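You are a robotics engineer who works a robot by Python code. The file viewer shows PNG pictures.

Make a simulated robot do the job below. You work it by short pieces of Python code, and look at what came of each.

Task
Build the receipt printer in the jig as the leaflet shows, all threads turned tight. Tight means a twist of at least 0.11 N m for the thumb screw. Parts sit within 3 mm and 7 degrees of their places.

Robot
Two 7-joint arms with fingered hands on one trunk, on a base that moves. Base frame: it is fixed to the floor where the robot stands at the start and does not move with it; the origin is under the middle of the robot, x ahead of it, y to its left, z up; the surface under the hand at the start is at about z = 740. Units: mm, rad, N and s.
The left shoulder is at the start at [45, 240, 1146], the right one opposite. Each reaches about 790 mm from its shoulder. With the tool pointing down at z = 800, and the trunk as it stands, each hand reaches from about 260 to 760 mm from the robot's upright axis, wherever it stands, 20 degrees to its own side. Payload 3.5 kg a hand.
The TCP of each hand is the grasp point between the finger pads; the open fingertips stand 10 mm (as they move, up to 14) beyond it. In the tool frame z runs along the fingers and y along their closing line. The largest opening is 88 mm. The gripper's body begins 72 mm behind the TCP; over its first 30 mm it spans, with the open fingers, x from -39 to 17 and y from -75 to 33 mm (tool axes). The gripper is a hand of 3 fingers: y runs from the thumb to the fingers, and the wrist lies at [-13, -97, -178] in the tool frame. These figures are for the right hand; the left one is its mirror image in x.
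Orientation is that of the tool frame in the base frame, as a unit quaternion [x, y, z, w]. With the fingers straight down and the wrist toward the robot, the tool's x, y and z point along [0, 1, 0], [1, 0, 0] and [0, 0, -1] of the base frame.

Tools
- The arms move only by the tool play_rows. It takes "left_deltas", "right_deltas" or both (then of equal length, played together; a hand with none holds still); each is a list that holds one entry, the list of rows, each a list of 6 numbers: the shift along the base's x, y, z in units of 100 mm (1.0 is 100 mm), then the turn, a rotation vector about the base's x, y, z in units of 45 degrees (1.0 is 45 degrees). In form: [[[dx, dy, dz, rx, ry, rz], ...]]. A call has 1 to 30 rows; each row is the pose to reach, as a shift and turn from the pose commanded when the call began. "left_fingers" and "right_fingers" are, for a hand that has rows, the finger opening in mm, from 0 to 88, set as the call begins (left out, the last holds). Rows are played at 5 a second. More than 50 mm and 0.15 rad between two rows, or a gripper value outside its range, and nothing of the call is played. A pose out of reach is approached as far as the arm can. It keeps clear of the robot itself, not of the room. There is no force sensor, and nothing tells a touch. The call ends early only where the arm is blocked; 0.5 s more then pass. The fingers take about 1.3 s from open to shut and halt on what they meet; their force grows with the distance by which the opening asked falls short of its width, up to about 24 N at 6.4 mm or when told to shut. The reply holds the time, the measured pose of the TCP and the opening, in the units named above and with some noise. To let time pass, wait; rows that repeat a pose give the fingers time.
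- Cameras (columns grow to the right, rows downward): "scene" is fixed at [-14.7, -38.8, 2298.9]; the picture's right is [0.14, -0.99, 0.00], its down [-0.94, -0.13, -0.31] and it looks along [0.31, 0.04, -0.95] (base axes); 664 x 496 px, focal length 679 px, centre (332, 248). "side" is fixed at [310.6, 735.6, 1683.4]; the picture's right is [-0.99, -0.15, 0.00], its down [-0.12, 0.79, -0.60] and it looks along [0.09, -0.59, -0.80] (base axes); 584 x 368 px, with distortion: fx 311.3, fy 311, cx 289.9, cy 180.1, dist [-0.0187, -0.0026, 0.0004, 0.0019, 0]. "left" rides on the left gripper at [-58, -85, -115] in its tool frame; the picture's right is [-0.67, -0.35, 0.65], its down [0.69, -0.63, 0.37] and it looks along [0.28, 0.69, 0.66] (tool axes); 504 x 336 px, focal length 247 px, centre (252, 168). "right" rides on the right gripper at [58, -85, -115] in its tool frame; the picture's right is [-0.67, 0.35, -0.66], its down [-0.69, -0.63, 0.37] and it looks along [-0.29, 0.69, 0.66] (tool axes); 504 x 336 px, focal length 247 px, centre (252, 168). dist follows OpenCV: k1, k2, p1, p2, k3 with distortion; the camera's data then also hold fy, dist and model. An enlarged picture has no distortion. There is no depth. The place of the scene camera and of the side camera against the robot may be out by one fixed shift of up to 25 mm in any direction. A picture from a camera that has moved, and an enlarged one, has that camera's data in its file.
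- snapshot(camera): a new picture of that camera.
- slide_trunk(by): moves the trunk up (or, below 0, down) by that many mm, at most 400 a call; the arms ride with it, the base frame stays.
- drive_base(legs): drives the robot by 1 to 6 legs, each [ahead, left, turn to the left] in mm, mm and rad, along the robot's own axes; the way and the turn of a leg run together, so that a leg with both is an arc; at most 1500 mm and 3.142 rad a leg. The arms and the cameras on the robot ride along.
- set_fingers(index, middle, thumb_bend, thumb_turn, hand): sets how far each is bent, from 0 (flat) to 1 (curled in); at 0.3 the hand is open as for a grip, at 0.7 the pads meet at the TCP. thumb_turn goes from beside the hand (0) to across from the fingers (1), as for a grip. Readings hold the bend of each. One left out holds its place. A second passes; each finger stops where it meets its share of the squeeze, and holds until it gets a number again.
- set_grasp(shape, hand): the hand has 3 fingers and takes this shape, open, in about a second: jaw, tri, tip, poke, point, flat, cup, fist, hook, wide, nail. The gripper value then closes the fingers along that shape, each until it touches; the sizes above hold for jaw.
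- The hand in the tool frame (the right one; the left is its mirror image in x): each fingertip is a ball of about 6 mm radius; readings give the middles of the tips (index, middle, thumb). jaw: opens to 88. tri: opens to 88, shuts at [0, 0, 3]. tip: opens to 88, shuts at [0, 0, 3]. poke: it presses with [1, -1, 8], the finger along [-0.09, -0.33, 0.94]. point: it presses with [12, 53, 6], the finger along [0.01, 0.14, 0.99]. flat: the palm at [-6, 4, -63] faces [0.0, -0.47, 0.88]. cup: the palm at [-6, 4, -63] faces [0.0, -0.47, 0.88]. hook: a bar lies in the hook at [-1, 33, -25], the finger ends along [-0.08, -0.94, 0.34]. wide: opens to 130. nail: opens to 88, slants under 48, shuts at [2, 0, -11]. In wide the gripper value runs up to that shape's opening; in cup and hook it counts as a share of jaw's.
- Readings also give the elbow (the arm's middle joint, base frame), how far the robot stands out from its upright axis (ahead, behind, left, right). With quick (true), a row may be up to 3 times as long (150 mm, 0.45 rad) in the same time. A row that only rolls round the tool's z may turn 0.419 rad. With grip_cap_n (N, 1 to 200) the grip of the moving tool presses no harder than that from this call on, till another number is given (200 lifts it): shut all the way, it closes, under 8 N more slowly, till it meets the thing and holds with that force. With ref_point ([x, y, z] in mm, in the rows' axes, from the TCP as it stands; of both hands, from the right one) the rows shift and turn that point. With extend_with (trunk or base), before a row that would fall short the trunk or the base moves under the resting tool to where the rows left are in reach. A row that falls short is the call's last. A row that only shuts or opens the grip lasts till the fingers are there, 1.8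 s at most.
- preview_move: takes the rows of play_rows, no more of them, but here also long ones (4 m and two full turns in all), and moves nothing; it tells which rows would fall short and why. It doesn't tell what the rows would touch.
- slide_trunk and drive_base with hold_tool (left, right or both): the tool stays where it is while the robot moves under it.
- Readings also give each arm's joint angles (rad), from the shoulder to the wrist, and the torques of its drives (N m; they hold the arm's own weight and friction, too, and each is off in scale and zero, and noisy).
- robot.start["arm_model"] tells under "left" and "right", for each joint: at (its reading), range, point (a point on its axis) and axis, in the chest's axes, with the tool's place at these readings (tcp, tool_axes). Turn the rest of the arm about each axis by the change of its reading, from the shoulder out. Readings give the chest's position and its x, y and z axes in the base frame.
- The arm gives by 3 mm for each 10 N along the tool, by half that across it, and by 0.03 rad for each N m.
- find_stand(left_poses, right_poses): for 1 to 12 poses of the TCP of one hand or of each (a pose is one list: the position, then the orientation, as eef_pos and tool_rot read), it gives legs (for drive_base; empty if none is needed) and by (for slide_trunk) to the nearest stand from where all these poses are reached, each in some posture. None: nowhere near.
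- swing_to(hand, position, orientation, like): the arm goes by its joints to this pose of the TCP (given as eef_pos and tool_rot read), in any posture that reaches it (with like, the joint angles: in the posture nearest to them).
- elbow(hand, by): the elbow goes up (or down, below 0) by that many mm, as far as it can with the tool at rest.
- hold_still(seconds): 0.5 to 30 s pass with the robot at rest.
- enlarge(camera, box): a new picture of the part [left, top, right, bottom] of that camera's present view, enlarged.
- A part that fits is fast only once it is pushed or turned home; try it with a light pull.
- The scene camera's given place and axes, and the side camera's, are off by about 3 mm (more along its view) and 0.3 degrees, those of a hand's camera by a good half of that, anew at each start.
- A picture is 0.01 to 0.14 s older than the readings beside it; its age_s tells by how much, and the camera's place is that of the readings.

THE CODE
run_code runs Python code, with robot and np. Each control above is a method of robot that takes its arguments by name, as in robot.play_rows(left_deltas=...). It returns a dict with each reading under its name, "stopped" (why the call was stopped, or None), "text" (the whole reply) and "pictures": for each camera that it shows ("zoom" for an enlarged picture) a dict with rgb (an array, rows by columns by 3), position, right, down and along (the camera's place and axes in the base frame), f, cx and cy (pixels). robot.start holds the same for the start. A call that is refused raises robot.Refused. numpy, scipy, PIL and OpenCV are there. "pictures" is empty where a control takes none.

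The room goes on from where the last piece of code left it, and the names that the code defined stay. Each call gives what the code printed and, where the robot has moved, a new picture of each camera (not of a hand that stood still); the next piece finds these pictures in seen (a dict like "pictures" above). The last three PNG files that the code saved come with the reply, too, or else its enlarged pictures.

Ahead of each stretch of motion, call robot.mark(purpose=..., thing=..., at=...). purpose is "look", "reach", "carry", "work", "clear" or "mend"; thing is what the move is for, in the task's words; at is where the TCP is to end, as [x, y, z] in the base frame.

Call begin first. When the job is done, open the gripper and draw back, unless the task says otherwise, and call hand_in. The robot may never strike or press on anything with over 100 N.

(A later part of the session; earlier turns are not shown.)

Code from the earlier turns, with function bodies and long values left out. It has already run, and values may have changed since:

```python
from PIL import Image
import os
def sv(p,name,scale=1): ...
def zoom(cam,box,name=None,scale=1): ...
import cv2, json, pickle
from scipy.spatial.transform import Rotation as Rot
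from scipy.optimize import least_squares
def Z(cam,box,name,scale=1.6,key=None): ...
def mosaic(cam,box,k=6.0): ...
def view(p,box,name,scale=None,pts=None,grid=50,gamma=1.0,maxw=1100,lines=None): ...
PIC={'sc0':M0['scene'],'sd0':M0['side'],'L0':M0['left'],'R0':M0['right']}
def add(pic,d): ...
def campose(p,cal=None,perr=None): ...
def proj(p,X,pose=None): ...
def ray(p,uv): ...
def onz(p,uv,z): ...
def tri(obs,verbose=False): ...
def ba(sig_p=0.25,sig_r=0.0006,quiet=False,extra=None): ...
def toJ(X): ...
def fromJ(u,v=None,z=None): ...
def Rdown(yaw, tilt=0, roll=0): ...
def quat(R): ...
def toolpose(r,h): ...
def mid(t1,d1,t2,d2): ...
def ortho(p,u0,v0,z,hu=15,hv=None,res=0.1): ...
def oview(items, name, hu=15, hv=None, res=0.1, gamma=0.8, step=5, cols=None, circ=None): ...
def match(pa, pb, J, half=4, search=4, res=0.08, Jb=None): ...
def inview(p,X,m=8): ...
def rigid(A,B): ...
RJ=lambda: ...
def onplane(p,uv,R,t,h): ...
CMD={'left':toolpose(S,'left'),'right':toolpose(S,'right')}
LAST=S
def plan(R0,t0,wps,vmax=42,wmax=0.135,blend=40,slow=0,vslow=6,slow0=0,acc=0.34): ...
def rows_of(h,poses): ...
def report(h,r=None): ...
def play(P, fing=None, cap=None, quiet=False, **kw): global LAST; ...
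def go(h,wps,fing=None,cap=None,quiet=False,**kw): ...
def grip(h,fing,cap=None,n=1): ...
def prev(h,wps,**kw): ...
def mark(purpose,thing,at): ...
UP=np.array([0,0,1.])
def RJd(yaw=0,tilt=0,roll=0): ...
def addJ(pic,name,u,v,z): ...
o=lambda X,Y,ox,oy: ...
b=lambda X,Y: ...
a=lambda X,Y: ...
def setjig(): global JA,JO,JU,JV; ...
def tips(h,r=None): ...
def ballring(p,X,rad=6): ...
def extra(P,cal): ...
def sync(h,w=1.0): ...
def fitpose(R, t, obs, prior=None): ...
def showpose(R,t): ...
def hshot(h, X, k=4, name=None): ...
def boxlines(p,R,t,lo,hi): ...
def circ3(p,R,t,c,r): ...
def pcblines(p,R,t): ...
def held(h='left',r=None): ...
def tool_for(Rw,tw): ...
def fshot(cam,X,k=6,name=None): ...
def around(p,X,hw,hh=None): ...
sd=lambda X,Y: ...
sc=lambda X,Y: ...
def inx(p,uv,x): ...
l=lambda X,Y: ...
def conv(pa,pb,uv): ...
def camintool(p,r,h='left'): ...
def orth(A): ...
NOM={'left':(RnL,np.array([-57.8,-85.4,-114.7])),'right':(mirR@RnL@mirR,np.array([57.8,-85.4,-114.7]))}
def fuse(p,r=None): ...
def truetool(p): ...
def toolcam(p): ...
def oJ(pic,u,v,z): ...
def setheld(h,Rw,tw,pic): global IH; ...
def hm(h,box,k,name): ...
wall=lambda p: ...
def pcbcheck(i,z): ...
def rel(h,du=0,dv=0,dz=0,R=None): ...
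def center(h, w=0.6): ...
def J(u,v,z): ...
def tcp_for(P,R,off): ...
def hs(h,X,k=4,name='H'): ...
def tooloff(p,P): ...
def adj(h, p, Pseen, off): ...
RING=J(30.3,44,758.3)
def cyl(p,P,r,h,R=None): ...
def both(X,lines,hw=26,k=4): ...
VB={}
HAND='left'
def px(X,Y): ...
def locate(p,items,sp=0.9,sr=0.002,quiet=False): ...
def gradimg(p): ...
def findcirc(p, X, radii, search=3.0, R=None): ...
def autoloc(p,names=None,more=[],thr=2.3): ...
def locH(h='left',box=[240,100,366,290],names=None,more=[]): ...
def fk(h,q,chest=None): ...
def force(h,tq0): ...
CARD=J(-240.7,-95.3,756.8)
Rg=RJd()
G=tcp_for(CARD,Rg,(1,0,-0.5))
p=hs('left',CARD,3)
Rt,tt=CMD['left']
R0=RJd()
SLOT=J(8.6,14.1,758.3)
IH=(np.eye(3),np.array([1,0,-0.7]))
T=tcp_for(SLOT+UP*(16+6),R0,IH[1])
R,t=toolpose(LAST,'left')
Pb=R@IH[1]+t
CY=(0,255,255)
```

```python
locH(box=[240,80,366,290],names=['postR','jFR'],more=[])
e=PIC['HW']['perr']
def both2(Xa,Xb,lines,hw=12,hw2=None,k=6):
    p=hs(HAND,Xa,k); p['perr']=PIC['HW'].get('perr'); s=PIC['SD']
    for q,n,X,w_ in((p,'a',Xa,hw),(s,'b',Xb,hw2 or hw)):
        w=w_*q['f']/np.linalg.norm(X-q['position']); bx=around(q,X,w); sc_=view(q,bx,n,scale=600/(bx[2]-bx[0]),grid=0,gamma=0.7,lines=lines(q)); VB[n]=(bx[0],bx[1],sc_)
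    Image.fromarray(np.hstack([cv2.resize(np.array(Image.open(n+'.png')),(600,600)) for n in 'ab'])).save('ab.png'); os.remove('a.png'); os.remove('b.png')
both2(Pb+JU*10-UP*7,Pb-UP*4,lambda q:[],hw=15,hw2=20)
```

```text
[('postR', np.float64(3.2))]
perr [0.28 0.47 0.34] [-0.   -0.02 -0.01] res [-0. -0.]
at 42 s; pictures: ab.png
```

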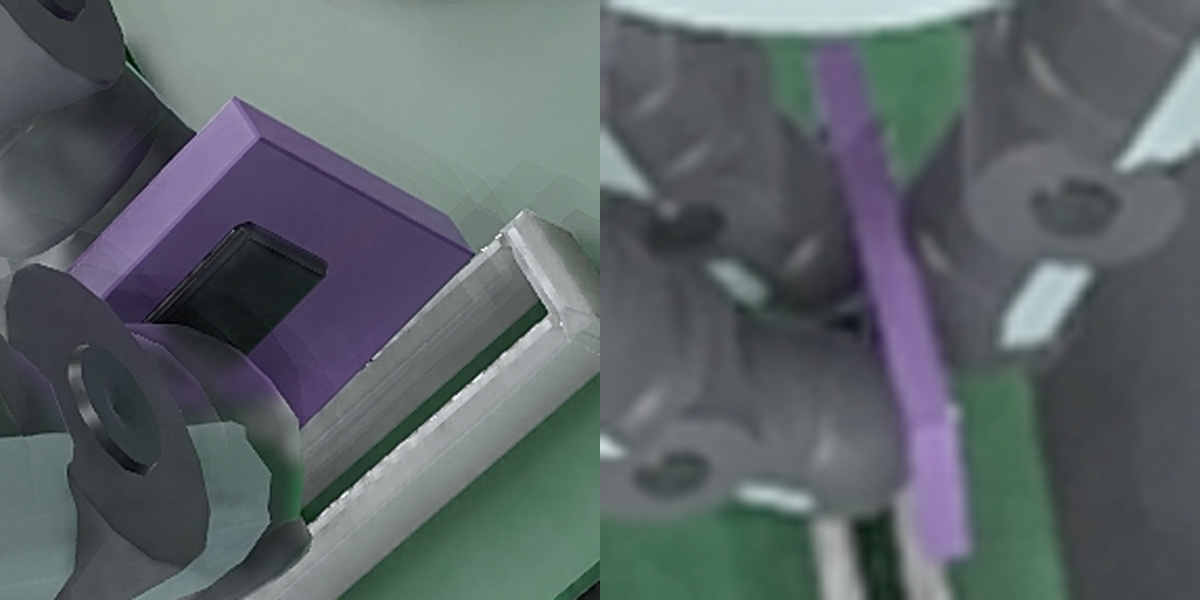

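```python
def fitobj(R,t,obs,par0=[],prior=None,ppar=None):
    # obs: (pic, L, pixel) or (pic,(L1,L2),pixel) for a pixel on an edge; L may be a function of the parameters
    n=len(par0)
    def f(x):
        R2=Rot.from_rotvec(RJ()@x[3:6]).as_matrix()@R; r=[]; par=np.array(par0)+x[6:]
        for p,L,uv in obs:
            p_=PIC[p] if isinstance(p,str) else p; L_=np.array(L(par) if callable(L) else L,float); X=L_@R2.T+t+RJ()@x[:3]
            q=proj(p_,X); s=np.linalg.norm(t-p_['position'])/p_['f']/(0.12 if p_['cam'] in NOM else 0.25)
            if L_.ndim==1: r.append((q-uv)*s)
            else:
                d=q[1]-q[0]; d/=np.linalg.norm(d); w=np.array(uv)-q[0]; r.append([(d[0]*w[1]-d[1]*w[0])*s])
        r.append(x[:6]/np.array(prior if prior is not None else [5,5,5,.3,.3,.3])); r.append(x[6:]/np.array(ppar if ppar else [3]*n))
        return np.concatenate(r)
    s=least_squares(f,np.zeros(6+n),x_scale=[1,1,1,.03,.03,.03]+[1]*n); x=s.x
    R2=Rot.from_rotvec(RJ()@x[3:6]).as_matrix()@R; t2=t+RJ()@x[:3]
    print('res/sigma',s.fun[:-6-n].round(1),'par',np.array(par0)+x[6:]); showpose(R2,t2)
    return R2,t2
def O(L,X,Y): k,uv=px(X,Y); return (k,L,uv)
obs=[O((15,1.5,0),234,96),O((15,-1.5,0),260,137),O(lambda p:(15,-1.5,-p[0]),474,253),O(lambda p:(15,1.5,-p[0]),447,215),
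 O(lambda p:((15,-1.5,-p[0]),(-15,-1.5,-p[0])),302,424),O(((15,-1.5,0),(-15,-1.5,0)),107,299),
 O((-15,1.5,0),908,426),O((-15,-1.5,0),952,420),O(lambda p:(-15,1.5,-p[0]),926,561),O(lambda p:(-15,-1.5,-p[0]),971,556),O(((15,1.5,0),(-15,1.5,0)),812,42),O(((15,-1.5,0),(-15,-1.5,0)),856,40)]
Rh,th=fitobj(RJ(),Pb,obs,[16])
oview([(k,8.6,14.1,758.3,[(17.5,3.6),(15.3,1.8)]) for k in('scB','sdB','HW')],'c',hu=22,hv=7,res=0.05,step=2,gamma=0.9,cols=1)
```

```text
res/sigma [-0.5  0.3  0.2  0.4  0.2  0.7 -0.6 -0.2  1.3 -0.1  0.5  0.4  0.7 -0.7 -1.3 -0.7 -1.5 -2.  -1.3 -0.7] par [17.27]
J [ 10.27  13.48 786.27] rot [-3.25  0.5   4.47]
at 42 s; pictures: c.png
```

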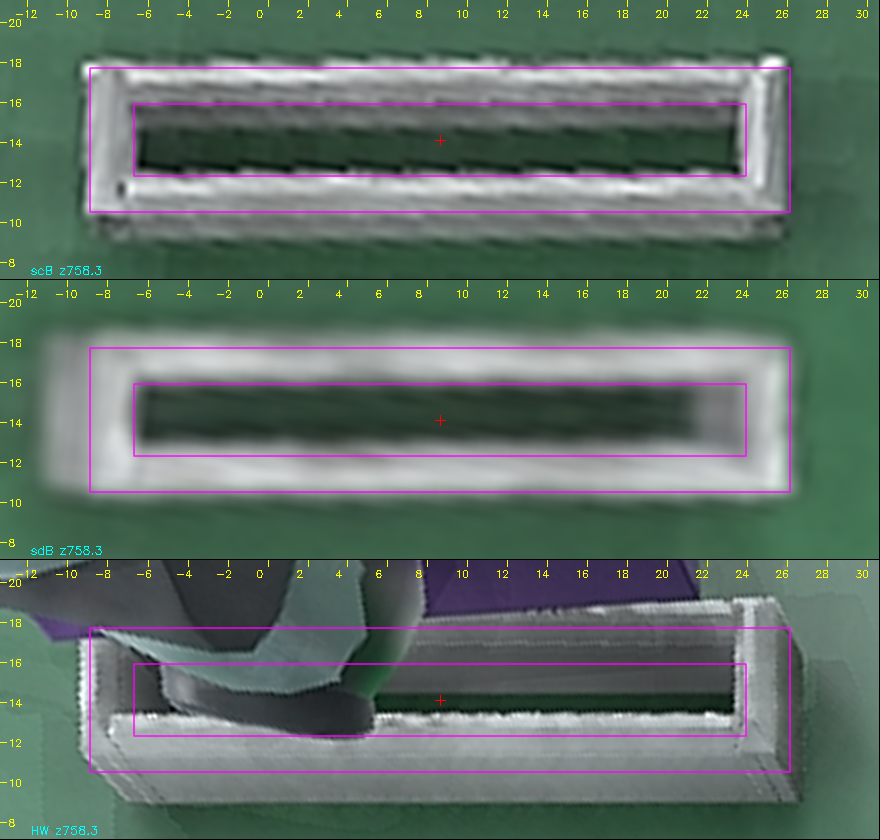

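```python
SLOT=J(8.4,14.3,758.3)
uvs=oJ('HW',8.05,15.25,758.3); e=autoloc('HW',['postR'],[(SLOT,uvs)]); PIC['H']['perr']=e
Rh,th=fitobj(Rh,th,obs,[16.7],ppar=[0.3])
def setheld(h,Rw,tw,pic,w=1.0):
    global IH
    R,t=truetool(pic); Rc,tc=CMD[h]
    print('true-aim',RJ().T@(t-tc),np.degrees(RJ().T@Rot.from_matrix(R@Rc.T).as_rotvec()))
    CMD[h]=(R,tc+(t-tc)*w); IH=(R.T@Rw,R.T@(tw-t)); print('in hand',IH[1])
setheld('left',Rh,th,'H',0.7)
go('left',[tool_for(RJ(),SLOT+UP*(16.7+1.8))],vmax=5); TQ0=np.array(LAST['left_joint torques'])
Rh,th=held()
both(SLOT+UP*8,lambda q:boxlines(q,RJ(),SLOT+UP*18.5,(-15,-1.5,-16.7),(15,1.5,0))+[(boxlines(q,RJ(),SLOT,(-17.5,-3.7,0),(17.5,3.7,0))[0],CY)],hw=22,k=4)
```

```text
[('postR', np.float64(3.2))]
perr [0.27 0.37 0.57] [-0.17  0.1   0.09] res [ 0.2  0.1 -0.2 -0.2]
res/sigma [ 0.2  0.   0.6  0.1 -0.   0.7 -0.5 -0.2  0.4 -0.8  0.5  1.4  0.7  0.3 -0.5 -0.5 -0.7 -1.8 -0.6  0. ] par [17.07]
J [ 10.3   13.35 785.79] rot [-3.97  0.34  4.01]
true-aim [-0.31 -1.86  2.23] [-0.02 -0.11  0.32]
in hand [-1.02  1.1  -3.96]
left t=43.7 J [  7.57  15.25 772.6 ] off [ 0.22  1.71 -0.17] rot off [ 0.22 -0.15 -0.07] open 0.1
at 44 s; pictures: scene, left, side, ab.png
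```

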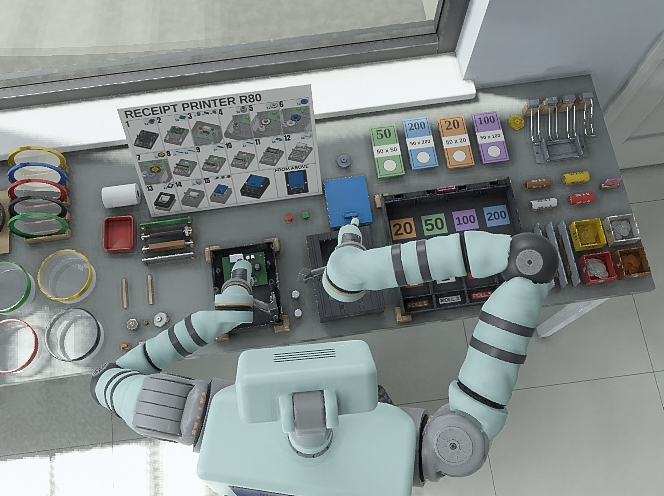

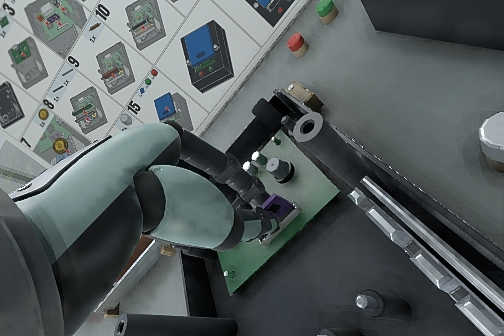

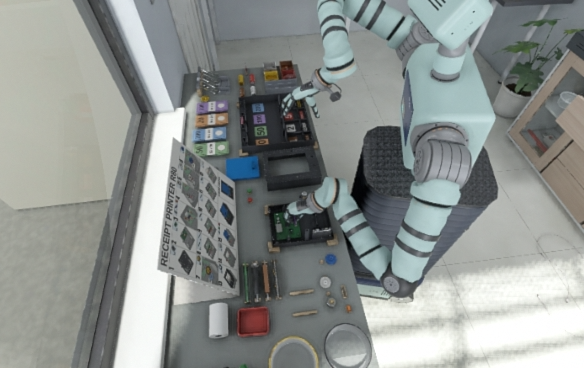

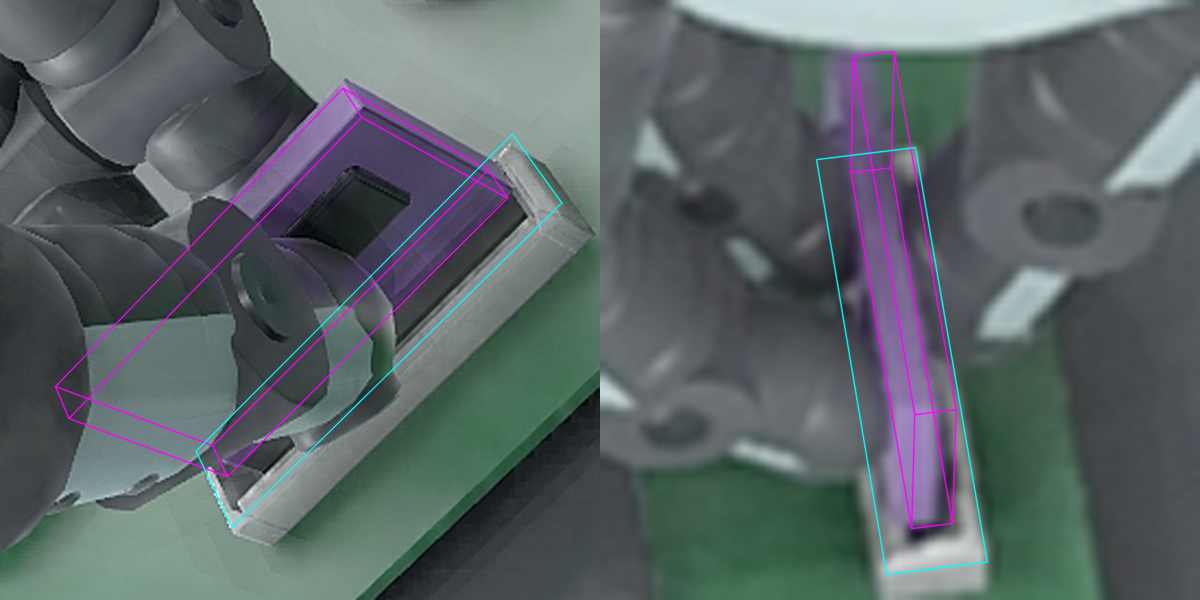

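```python
oview([('H',8.4,14.3,758.3,[(17.5,3.75),(15.3,1.8)])],'c',hu=22,hv=7,res=0.05,step=2,gamma=0.9,cols=1)
locH(box=[240,80,366,290],names=['postR'])
obs=[O((15,1.5,0),346,78),O((15,-1.5,0),364,106),O((15,-1.5,-17),512,187),
 O((-15,1.5,0),891,409),O((-15,-1.5,0),936,404),O((-15,1.5,-17),888,527),O((-15,-1.5,-17),936,521),O(((15,1.5,0),(-15,1.5,0)),828,55)]
Rh,th=fitobj(RJ(),SLOT+UP*18.5,obs); print('bottom',toJ(th-Rh[:,2]*17))
oview([('H',8.4,14.3,758.3,[(17.5,3.75),(15.3,1.8)])],'c',hu=22,hv=7,res=0.05,step=2,gamma=0.9,cols=1)
```

```text
[('postR', np.float64(2.6))]
perr [0.45 1.29 1.47] [ 0.   -0.05 -0.01] res [-0. -0.]
res/sigma [-0.8  1.3  0.2  0.9  0.5  0.2  0.8 -0.3 -0.4 -0.7  0.5 -1.5 -1.7 -1.7 -3.1] par []
J [  9.04  16.35 777.24] rot [ 0.17 -0.66  2.33]
bottom [  9.23  16.41 760.24]
at 44 s; pictures: c.png
```

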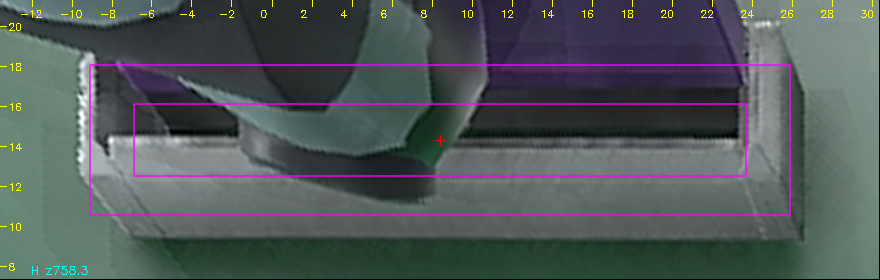

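```python
uvs=oJ('H',7.9,16.45,758.3); PIC['H'].pop('perr'); locate('H',[(SLOT,uvs)])
Rh,th=fitobj(RJ(),SLOT+UP*18.5,obs); print('bottom',toJ(th-Rh[:,2]*17))
```

```text
perr [0.32 0.31 0.1 ] [-0.01 -0.02 -0.01] res [ 0. -0.]
res/sigma [-0.1 -0.8  0.3 -0.5 -0.2  0.5  0.8  0.6 -0.3  0.5  0.9  0.  -1.2  0.3  1.1] par []
J [  9.17  15.75 776.31] rot [-0.02  0.09  0.17]
bottom [  9.15  15.74 759.31]
at 44 s; pictures: none, as the robot has not moved
```

```python
mark('work','purple card',rel('left',-0.5,-0.6,-6)[0])
a=rel('left',-0.6,-0.7,0); b=rel('left',-0.6,-0.7,-2.5)
play({'left':[a,a,((a[0]+b[0])/2,a[1]),b]}); print(force('left',TQ0))
both(SLOT+UP*8,lambda q:boxlines(q,RJ(),SLOT+UP*15.5,(-15,-1.5,-17),(15,1.5,0))+[(boxlines(q,RJ(),SLOT,(-17.5,-3.7,0),(17.5,3.7,0))[0],CY)],hw=22,k=4)
```

```text
left t=44.9 J [  7.06  14.57 770.4 ] off [0.31 1.73 0.13] rot off [ 0.22 -0.15 -0.07] open 0.1 
[ 0.23  0.49 -0.84]
at 45 s; pictures: scene, side, ab.png
```

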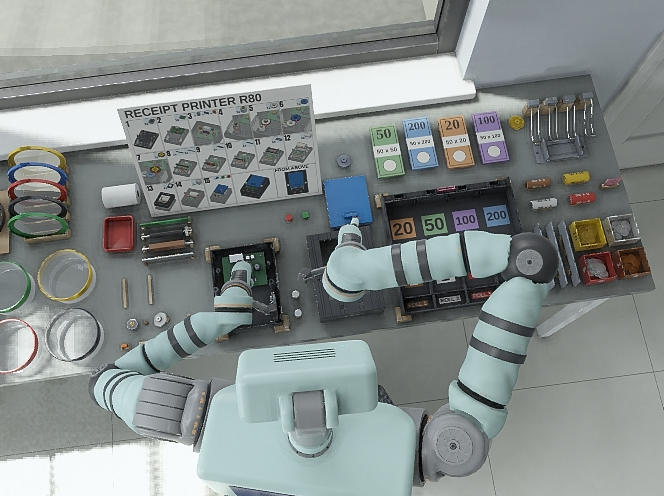

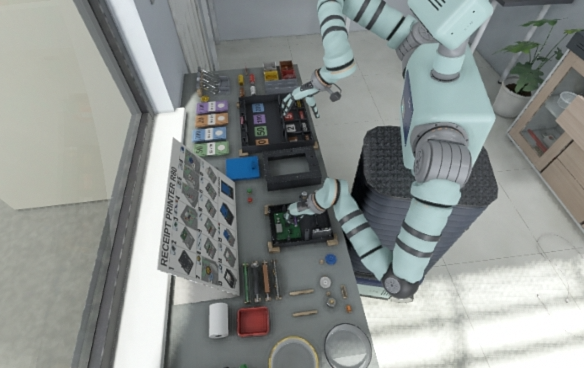

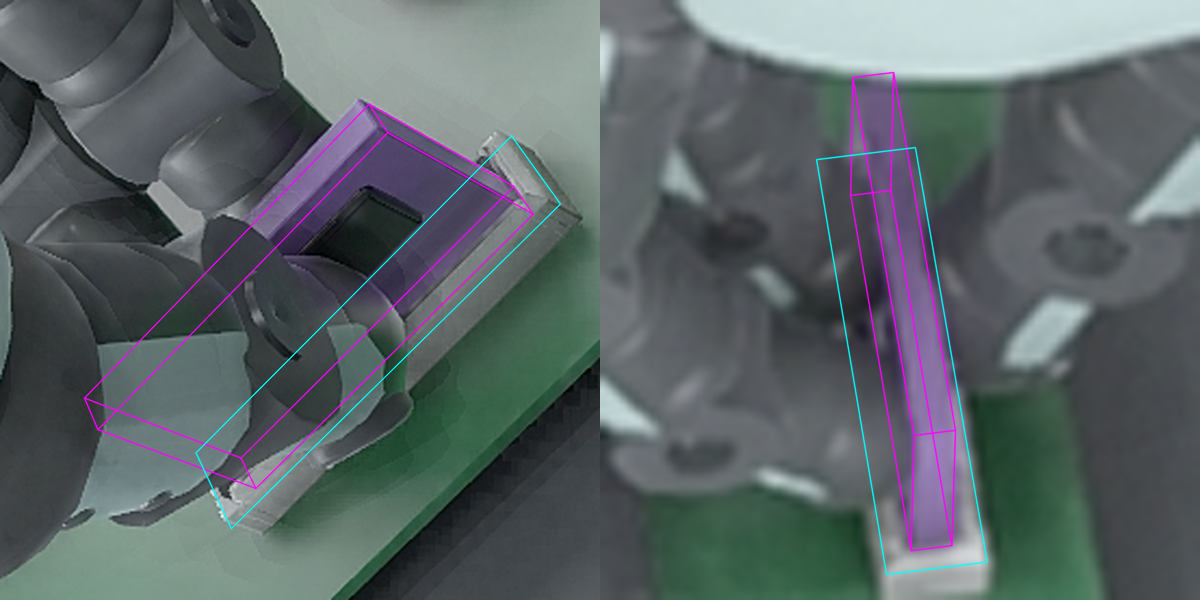

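```python
go('left',[rel('left',0,0,-8)],vmax=2,cap=24); print(force('left',TQ0),LAST['left_fingertips'])
both(SLOT+UP*8,lambda q:boxlines(q,RJ(),J(8.4,14.3,753.8+17),(-15,-1.5,-17),(15,1.5,0))[1:2]+[(boxlines(q,RJ(),SLOT,(-17.5,-3.7,0),(17.5,3.7,0))[0],CY)],hw=22,k=4)
```

```text
left t=46.4 J [  7.35  14.16 767.6 ] off [0.6  1.32 5.33] rot off [ 0.64 -0.13 -0.32] open 0.1 
[ 1.36 -0.9  12.  ] [[-3.7, 5.0, 1.6], [11.2, 4.5, 3.1], [-0.3, -4.3, 2.9]]
at 46 s; pictures: scene, side, ab.png
```

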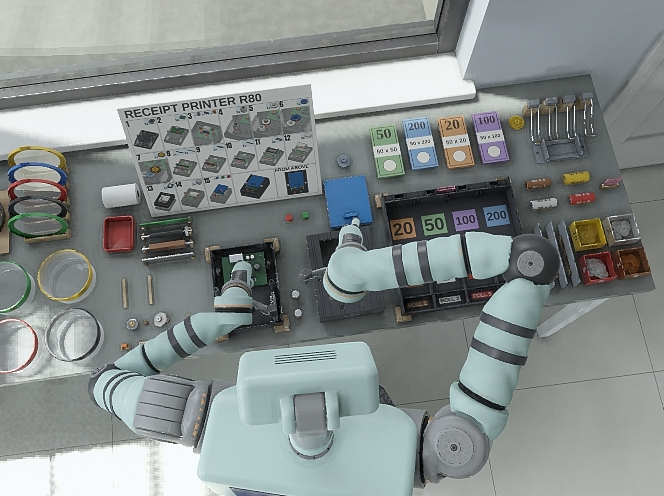

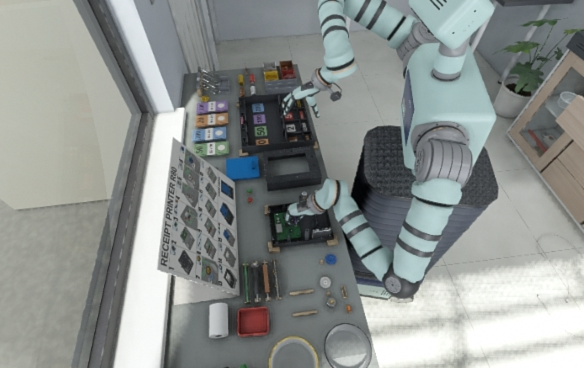

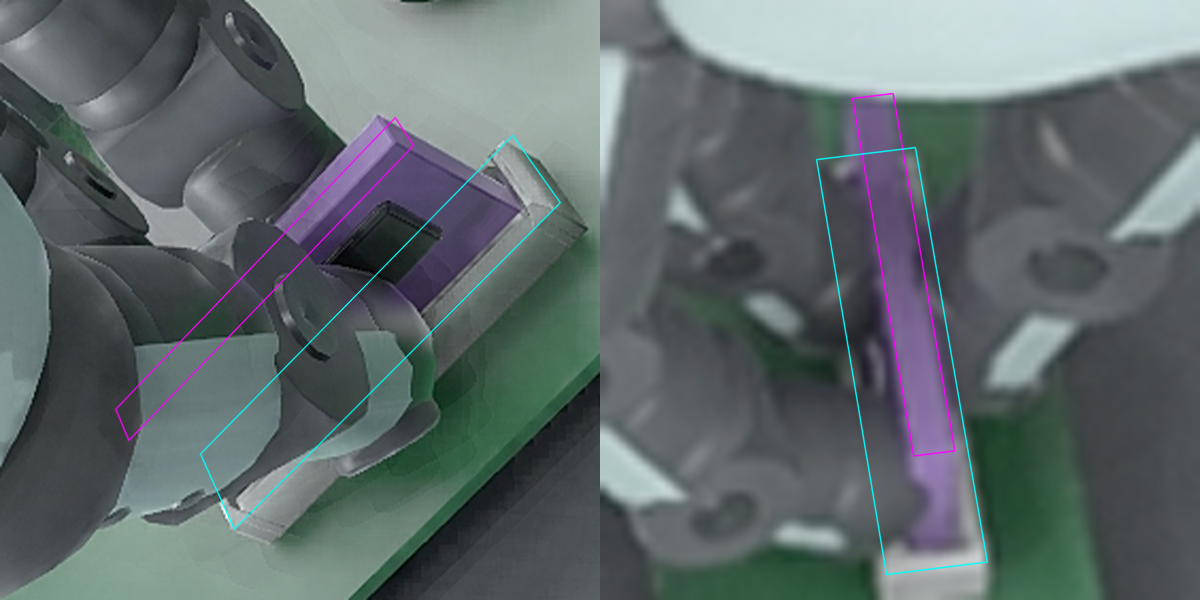

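```python
go('left',[rel('left',0,0,-4)],vmax=2); print(force('left',TQ0),LAST['left_fingertips'])
ln=lambda q:boxlines(q,RJ(),J(8.4,14.3,753.8+17),(-15,-1.5,-17),(15,1.5,0))[1:2]+[(boxlines(q,RJ(),SLOT,(-17.5,-3.7,0),(17.5,3.7,0))[0],CY)]
both(SLOT+UP*8,ln,hw=22,k=4); os.replace('ab.png','press.png')
go('left',[rel('left',0,0,11.2)],vmax=4); print(force('left',TQ0),LAST['left_fingertips'])
both(SLOT+UP*8,ln,hw=22,k=4)
```

```text
left t=47.6 J [  8.55  14.33 766.  ] off [1.8  1.49 7.73] rot off [ 0.89 -0.1  -0.32] open 0.1 
[-0.64 -2.54 22.92] [[-5.8, 4.2, 3.5], [11.9, 5.4, 2.0], [0.3, -4.4, 2.0]]
left t=49.5 J [  6.25  13.97 767.6 ] off [-0.5   1.13 -1.87] rot off [ 0.24  0.43 -0.21] open 0.1 
[ 1.85 -0.27 -1.19] [[-5.2, 5.1, 2.8], [11.4, 4.6, 3.4], [0.3, -4.4, 2.0]]
at 50 s; pictures: scene, side, press.png, ab.png
```

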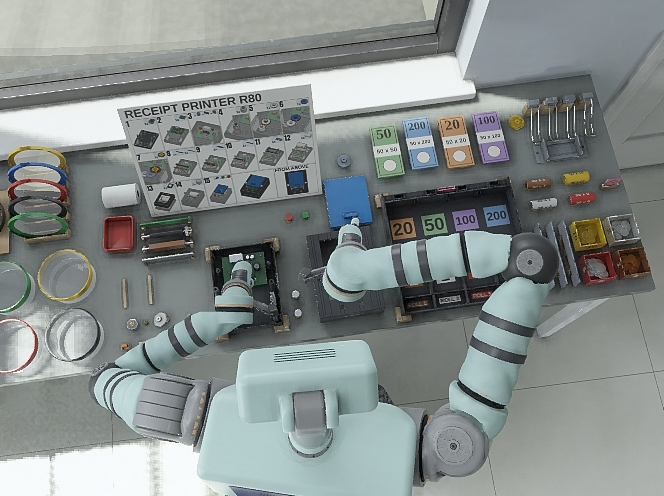

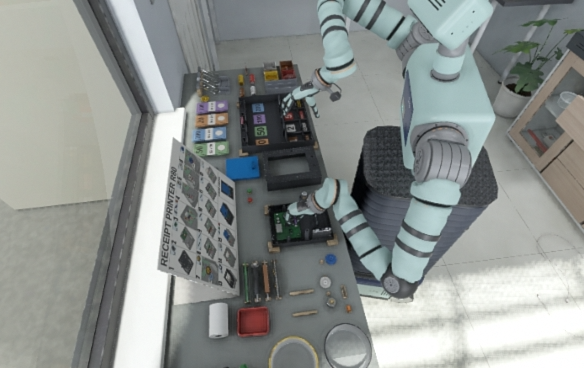

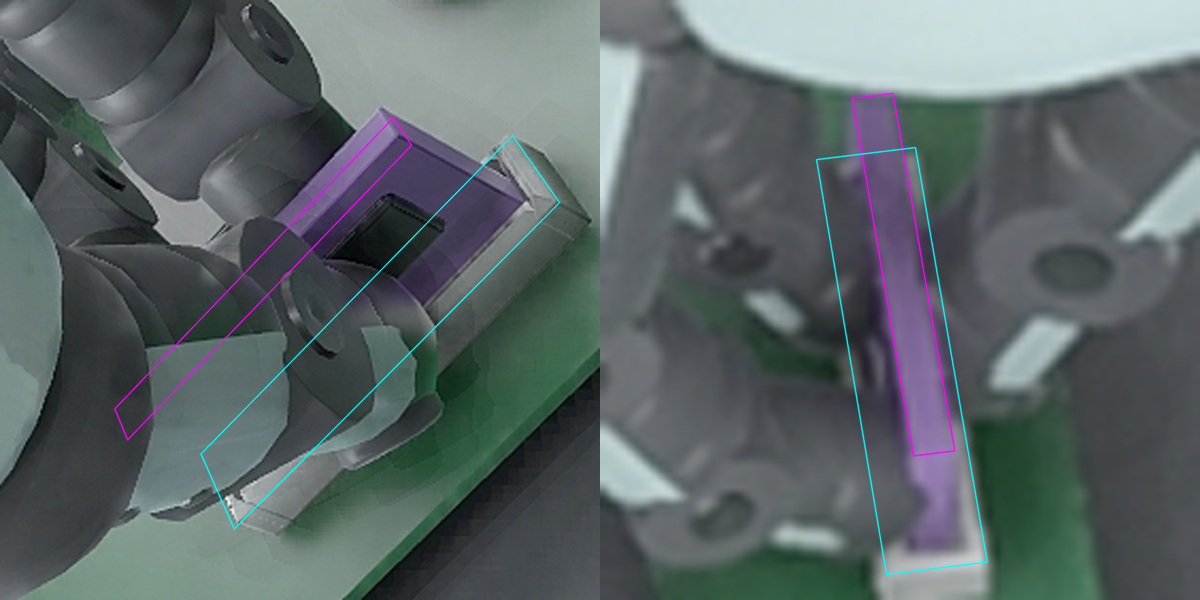

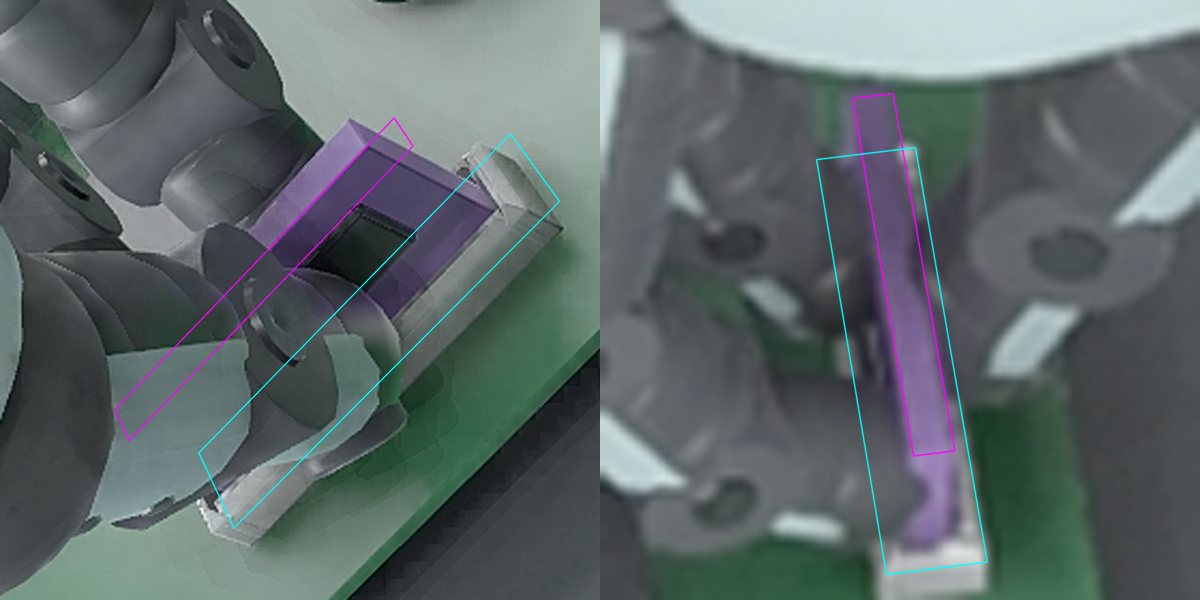

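```python
go('left',[rel('left',0,0,2.2)],vmax=3); print(force('left',TQ0),LAST['left_fingertips'])
both(SLOT+UP*8,ln,hw=22,k=4)
oview([('SD',-41.7,11.9,753.8),('sdB',-41.7,11.9,753.8),('SD',-50,82,753.8),('sdB',-50,82,753.8)],'c',hu=7,res=0.06,circ=[2.5],step=2)
```

```text
left t=50.4 J [  7.66  13.45 770.  ] off [ 0.91  0.61 -1.67] rot off [ 0.24  0.43 -0.21] open 0.1 
[ 1.94  0.24 -1.52] [[-5.2, 5.1, 2.8], [11.4, 4.6, 3.4], [0.3, -4.4, 2.0]]
at 50 s; pictures: scene, side, ab.png, c.png
```

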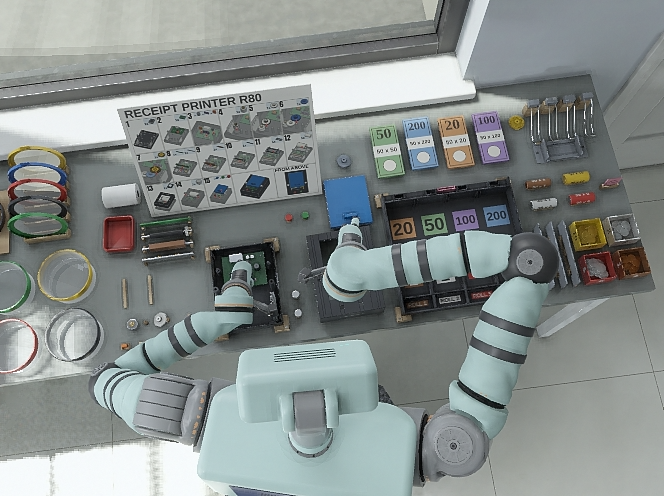

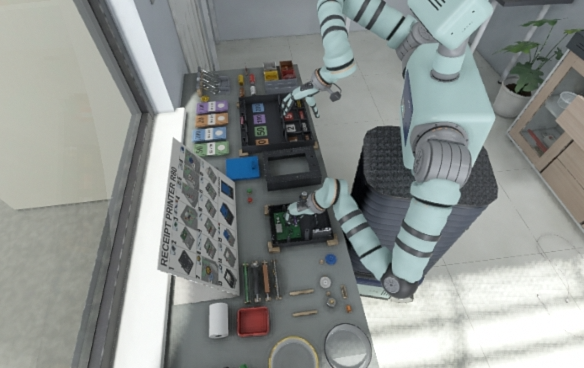

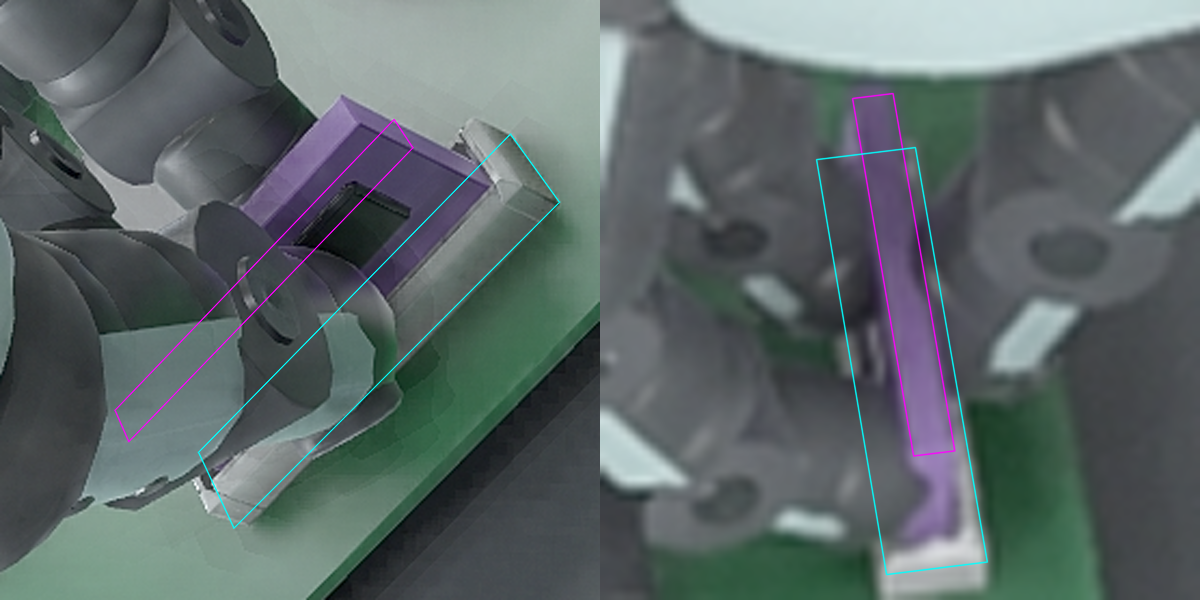

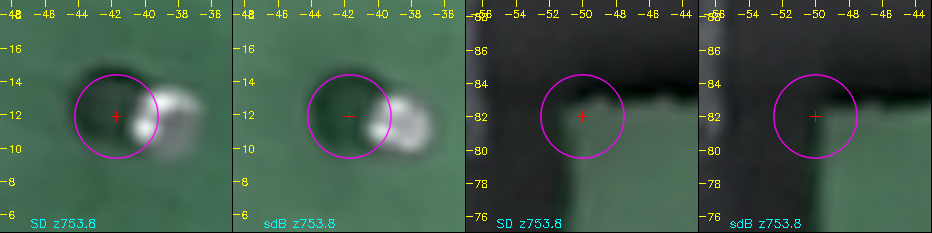

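```python
t,R=rel('left',0,0,-3); play({'left':[(t,R)]},quiet=True)
mark('clear','purple card',t+UP*40)
REL=J(-290.7,-95.6,756.3); Rg=RJd(); G=tcp_for(REL,Rg,(2.3,0,-0.3))
play({'left':[(t,R),(t,R)]},{'left':17},cap=10,quiet=True)
CMD['left']=(CMD['left'][0],CMD['left'][1]+JV*0.8)
mark('reach','orange part',G)
go('left',[(t+UP*52+JV*6,R),(J(-130,22,821),Rg),(G+UP*55,Rg),(G+UP*10,Rg)],blend=28,vmax=40,slow0=10)
p=hs('left',REL,4)
oview([('H',*toJ(REL),[(6,3)])],'a',hu=16,hv=10,res=0.05,step=2); print(toJ(truetool(p)[1]),LAST['left_fingertips'])
fshot('scene',J(0,10,760),name='scC'); fshot('side',J(0,0,760),name='sdC')
oview([(k,8.4,14.3,771,[(15,1.5)]) for k in('scC','sdC')]+[(k,-27.6,34,758.3,[(6.3,3.3),(8.3,5.3)]) for k in('scC','sdC')],'e',hu=20,hv=8,res=0.08,step=2,gamma=0.6,cols=2)
```

```text
left t=55.7 J [-286.13  -96.9   764.7 ] off [ 2.27 -1.3  -1.3 ] rot off [ 0.28  0.21 -0.35] open 16.0 
[-286.88  -96.79  764.98] [[-5.0, 14.1, 2.5], [9.2, 13.3, 2.9], [0.3, -17.1, 3.2]]
at 56 s; pictures: scene, left, side, a.png, e.png
```

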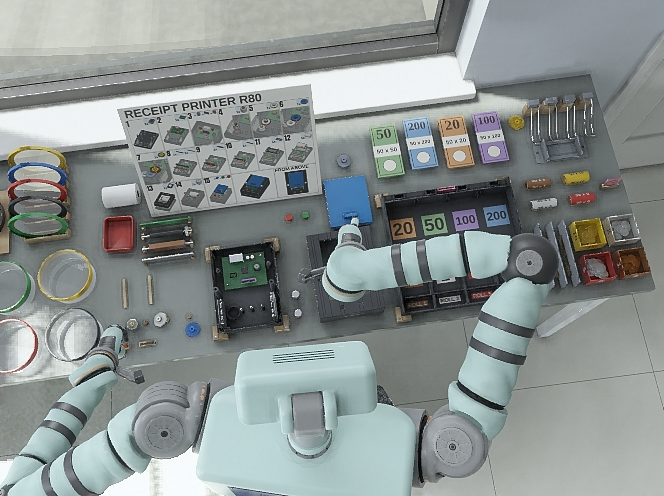

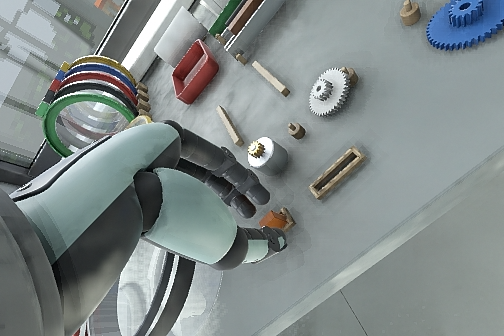

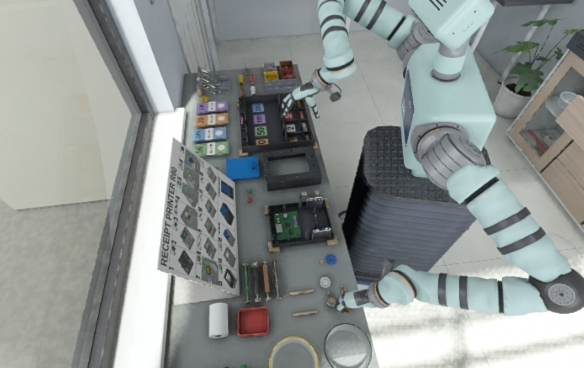

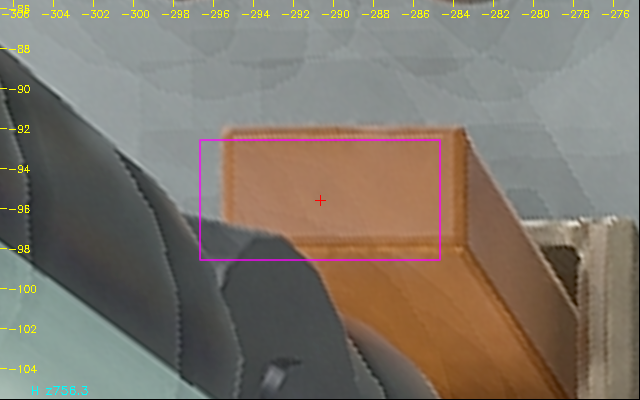

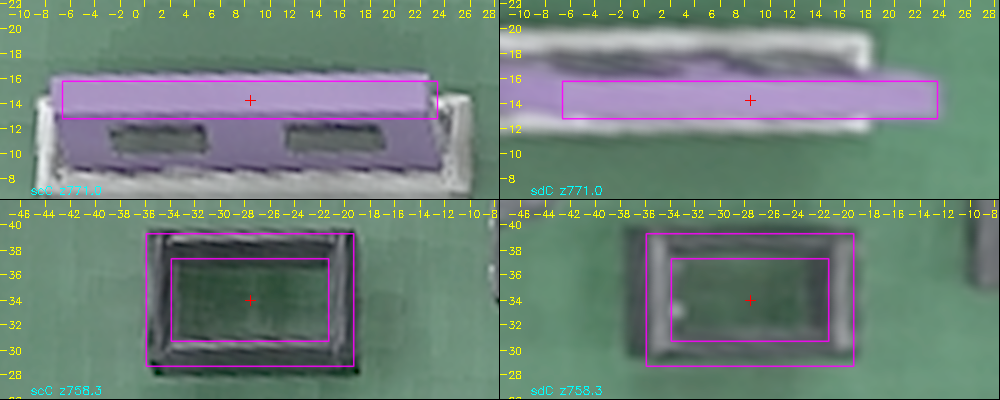

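```python
go('left',[adj('left','H',J(-289.4,-95.0,756.3),(2.2,0,-0.3))],vmax=6)
grip('left',0,cap=10); print(LAST['left_fingertips'])
center('left',0.5)
Rt,tt=CMD['left']; R0=RJd()
SOC=J(-27.7,34.3,758.3); IH=(np.eye(3),np.array([2,0.5,-2]))
T=tcp_for(SOC+UP*(16+6),R0,IH[1])
mark('carry','orange part',T-UP*10)
go('left',[(tt+UP*50,Rt),(J(-150,25,820),R0),(J(-45,34,819),R0),(T+UP*20,R0),(T,R0)],blend=22,vmax=40,slow0=8)
print(LAST['left_fingertips'])
R,t=toolpose(LAST,'left'); Pb=R@IH[1]+t
both(SOC+UP*12,lambda q:boxlines(q,RJ(),Pb,(-6,-3,-16),(6,3,0))+[(boxlines(q,RJ(),SOC,(-8.3,-5.3,0),(8.3,5.3,0))[0],CY)],hw=20,k=4)
```

```text
shift [-0.33  1.78 -8.99]
left t=56.7 J [-288.64  -92.39  754.8 ] off [ 0.08  1.43 -2.21] rot off [ 0.18  0.14 -0.35] open 16.0 
left t=57.8 J [-289.48  -93.81  755.3 ] off [-0.76  0.01 -1.71] rot off [ 0.18  0.14 -0.35] open 0.0 
[[-4.9, 6.8, 2.9], [9.4, 5.5, 2.3], [0.2, -7.3, 3.5]]
left t=60.8 J [-23.27  32.9  778.3 ] off [ 2.43 -0.9   0.  ] rot off [ 0.    0.   -0.35] open 0.3 
[[-3.6, 7.0, 2.4], [9.9, 3.7, 1.7], [-0.2, -5.1, 2.1]]
at 61 s; pictures: scene, left, side, ab.png
```

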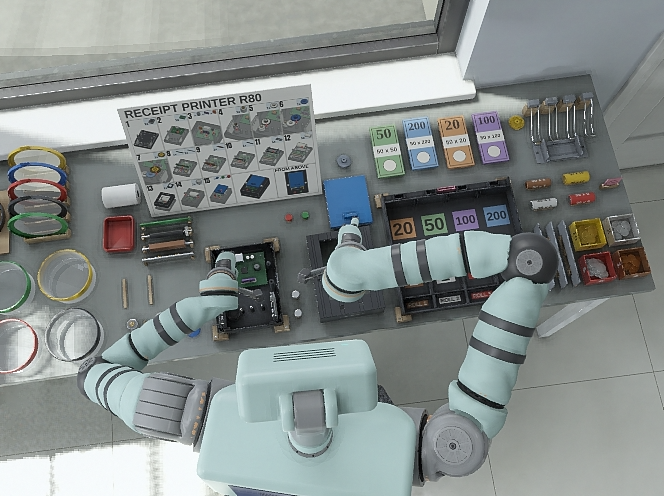

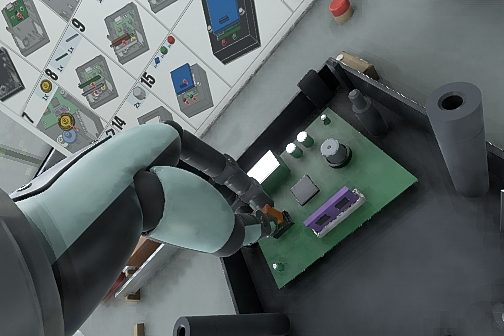

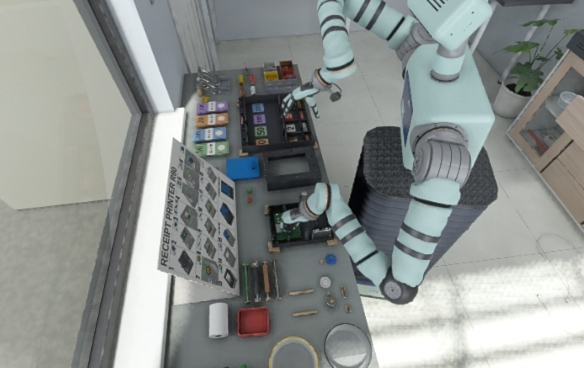

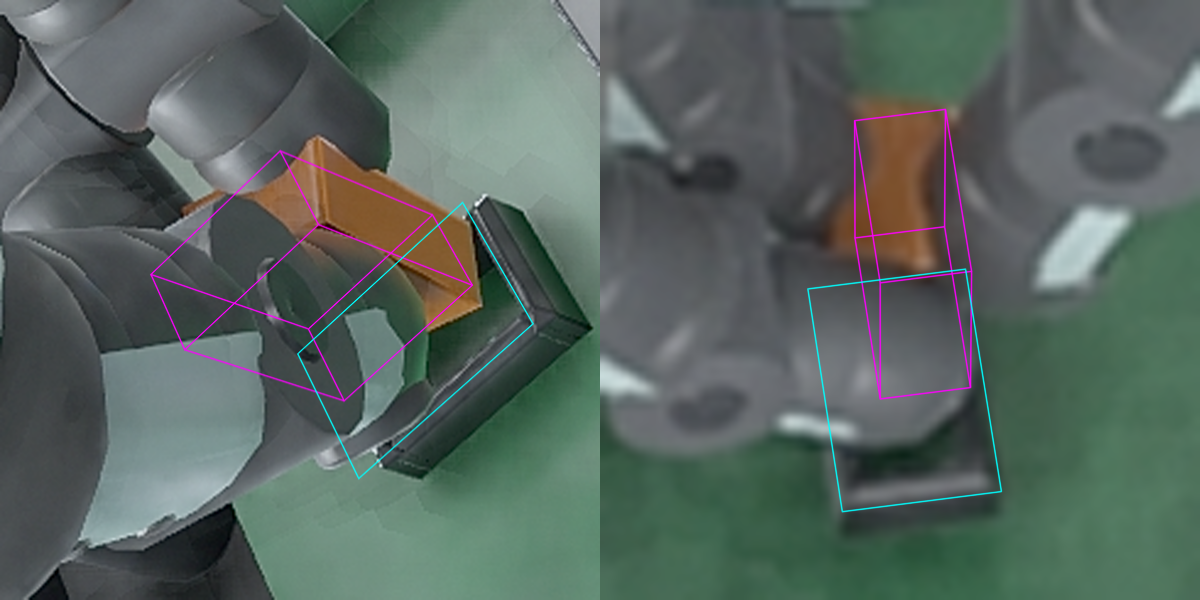

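```python
hm('left',[250,95,376,290],4,'HW')
e=locate('HW',[(J(-27.7+8.3,34.3+5.3,758.3),conv(PIC['H'],PIC['HW'],px(482,196)[1])),(J(-27.7+8.3,34.3-5.3,758.3),conv(PIC['H'],PIC['HW'],px(553,318)[1]))]); PIC['H']['perr']=e
obs=[O((6,3,0),318,137),O((6,-3,0),324,222),O(lambda p:(6,3,-p[0]),470,222),O(lambda p:(6,-3,-p[0]),480,305),O(((6,3,0),(-6,3,0)),183,210),O(lambda p:((6,-3,-p[0]),(-6,-3,-p[0])),428,329),
 O((6,3,0),858,100),O((6,-3,0),958,112),O((-6,3,0),828,252),O((-6,-3,0),932,266)]
Rh,th=fitobj(RJ(),Pb,obs,[16])
oview([('HW',-27.7,34.3,758.3,[(8.3,5.3)]),('HW',-41.7,11.9,761.5,[1.2]),('HW',42.1,72.2,761.5,[1.2]),('HW',30.7,44.3,768.3,[1.2,5.7])],'c',hu=11,res=0.08,step=2,gamma=0.6)
```

```text
perr [-1.04  0.31  0.49] [ 0.05 -0.01  0.02] res [-0.  0. -0. -0.]
res/sigma [-0.5 -0.   1.   0.4 -0.8 -0.1  0.4  0.1 -0.5  0.4  1.5 -0.9 -1.2 -2.   1.4  2.1 -2.3  0.5] par [14.96]
J [-24.46  34.58 781.01] rot [ -7.38  -0.29 -17.58]
at 61 s; pictures: c.png
```

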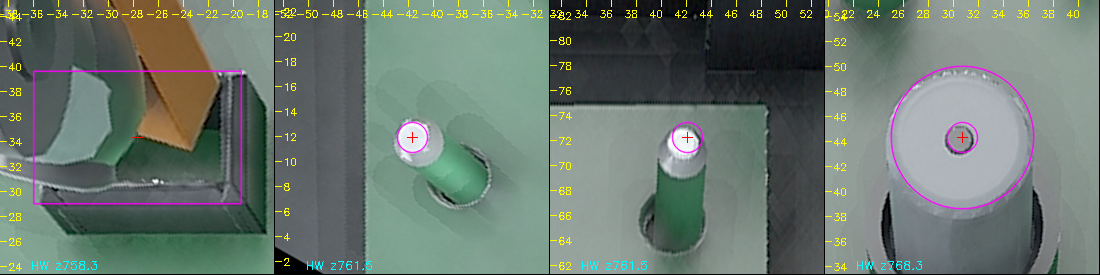

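```python
setheld('left',Rh,th,'H',0.7)
go('left',[tool_for(RJ(),SOC+UP*(15+2.2))],vmax=5,wmax=0.08); TQ0=np.array(LAST['left_joint torques']); print(LAST['left_fingertips'])
both(SOC+UP*8,lambda q:boxlines(q,RJ(),SOC+UP*17.2,(-6,-3,-15),(6,3,0))+[(boxlines(q,RJ(),SOC,(-8.3,-5.3,0),(8.3,5.3,0))[0],CY)],hw=17,k=5)
```

```text
true-aim [ 0.26 -0.51  0.23] [ 0.02  0.06 -0.28]
in hand [-0.97  1.3  -2.48]
left t=62.4 J [-26.92  35.34 773.4 ] off [1.38 2.25 0.53] rot off [ 0.15 -0.06  0.1 ] open 0.4 
[[-3.6, 7.0, 2.4], [9.9, 3.7, 1.7], [-0.2, -5.1, 2.1]]
at 62 s; pictures: scene, left, side, ab.png
```

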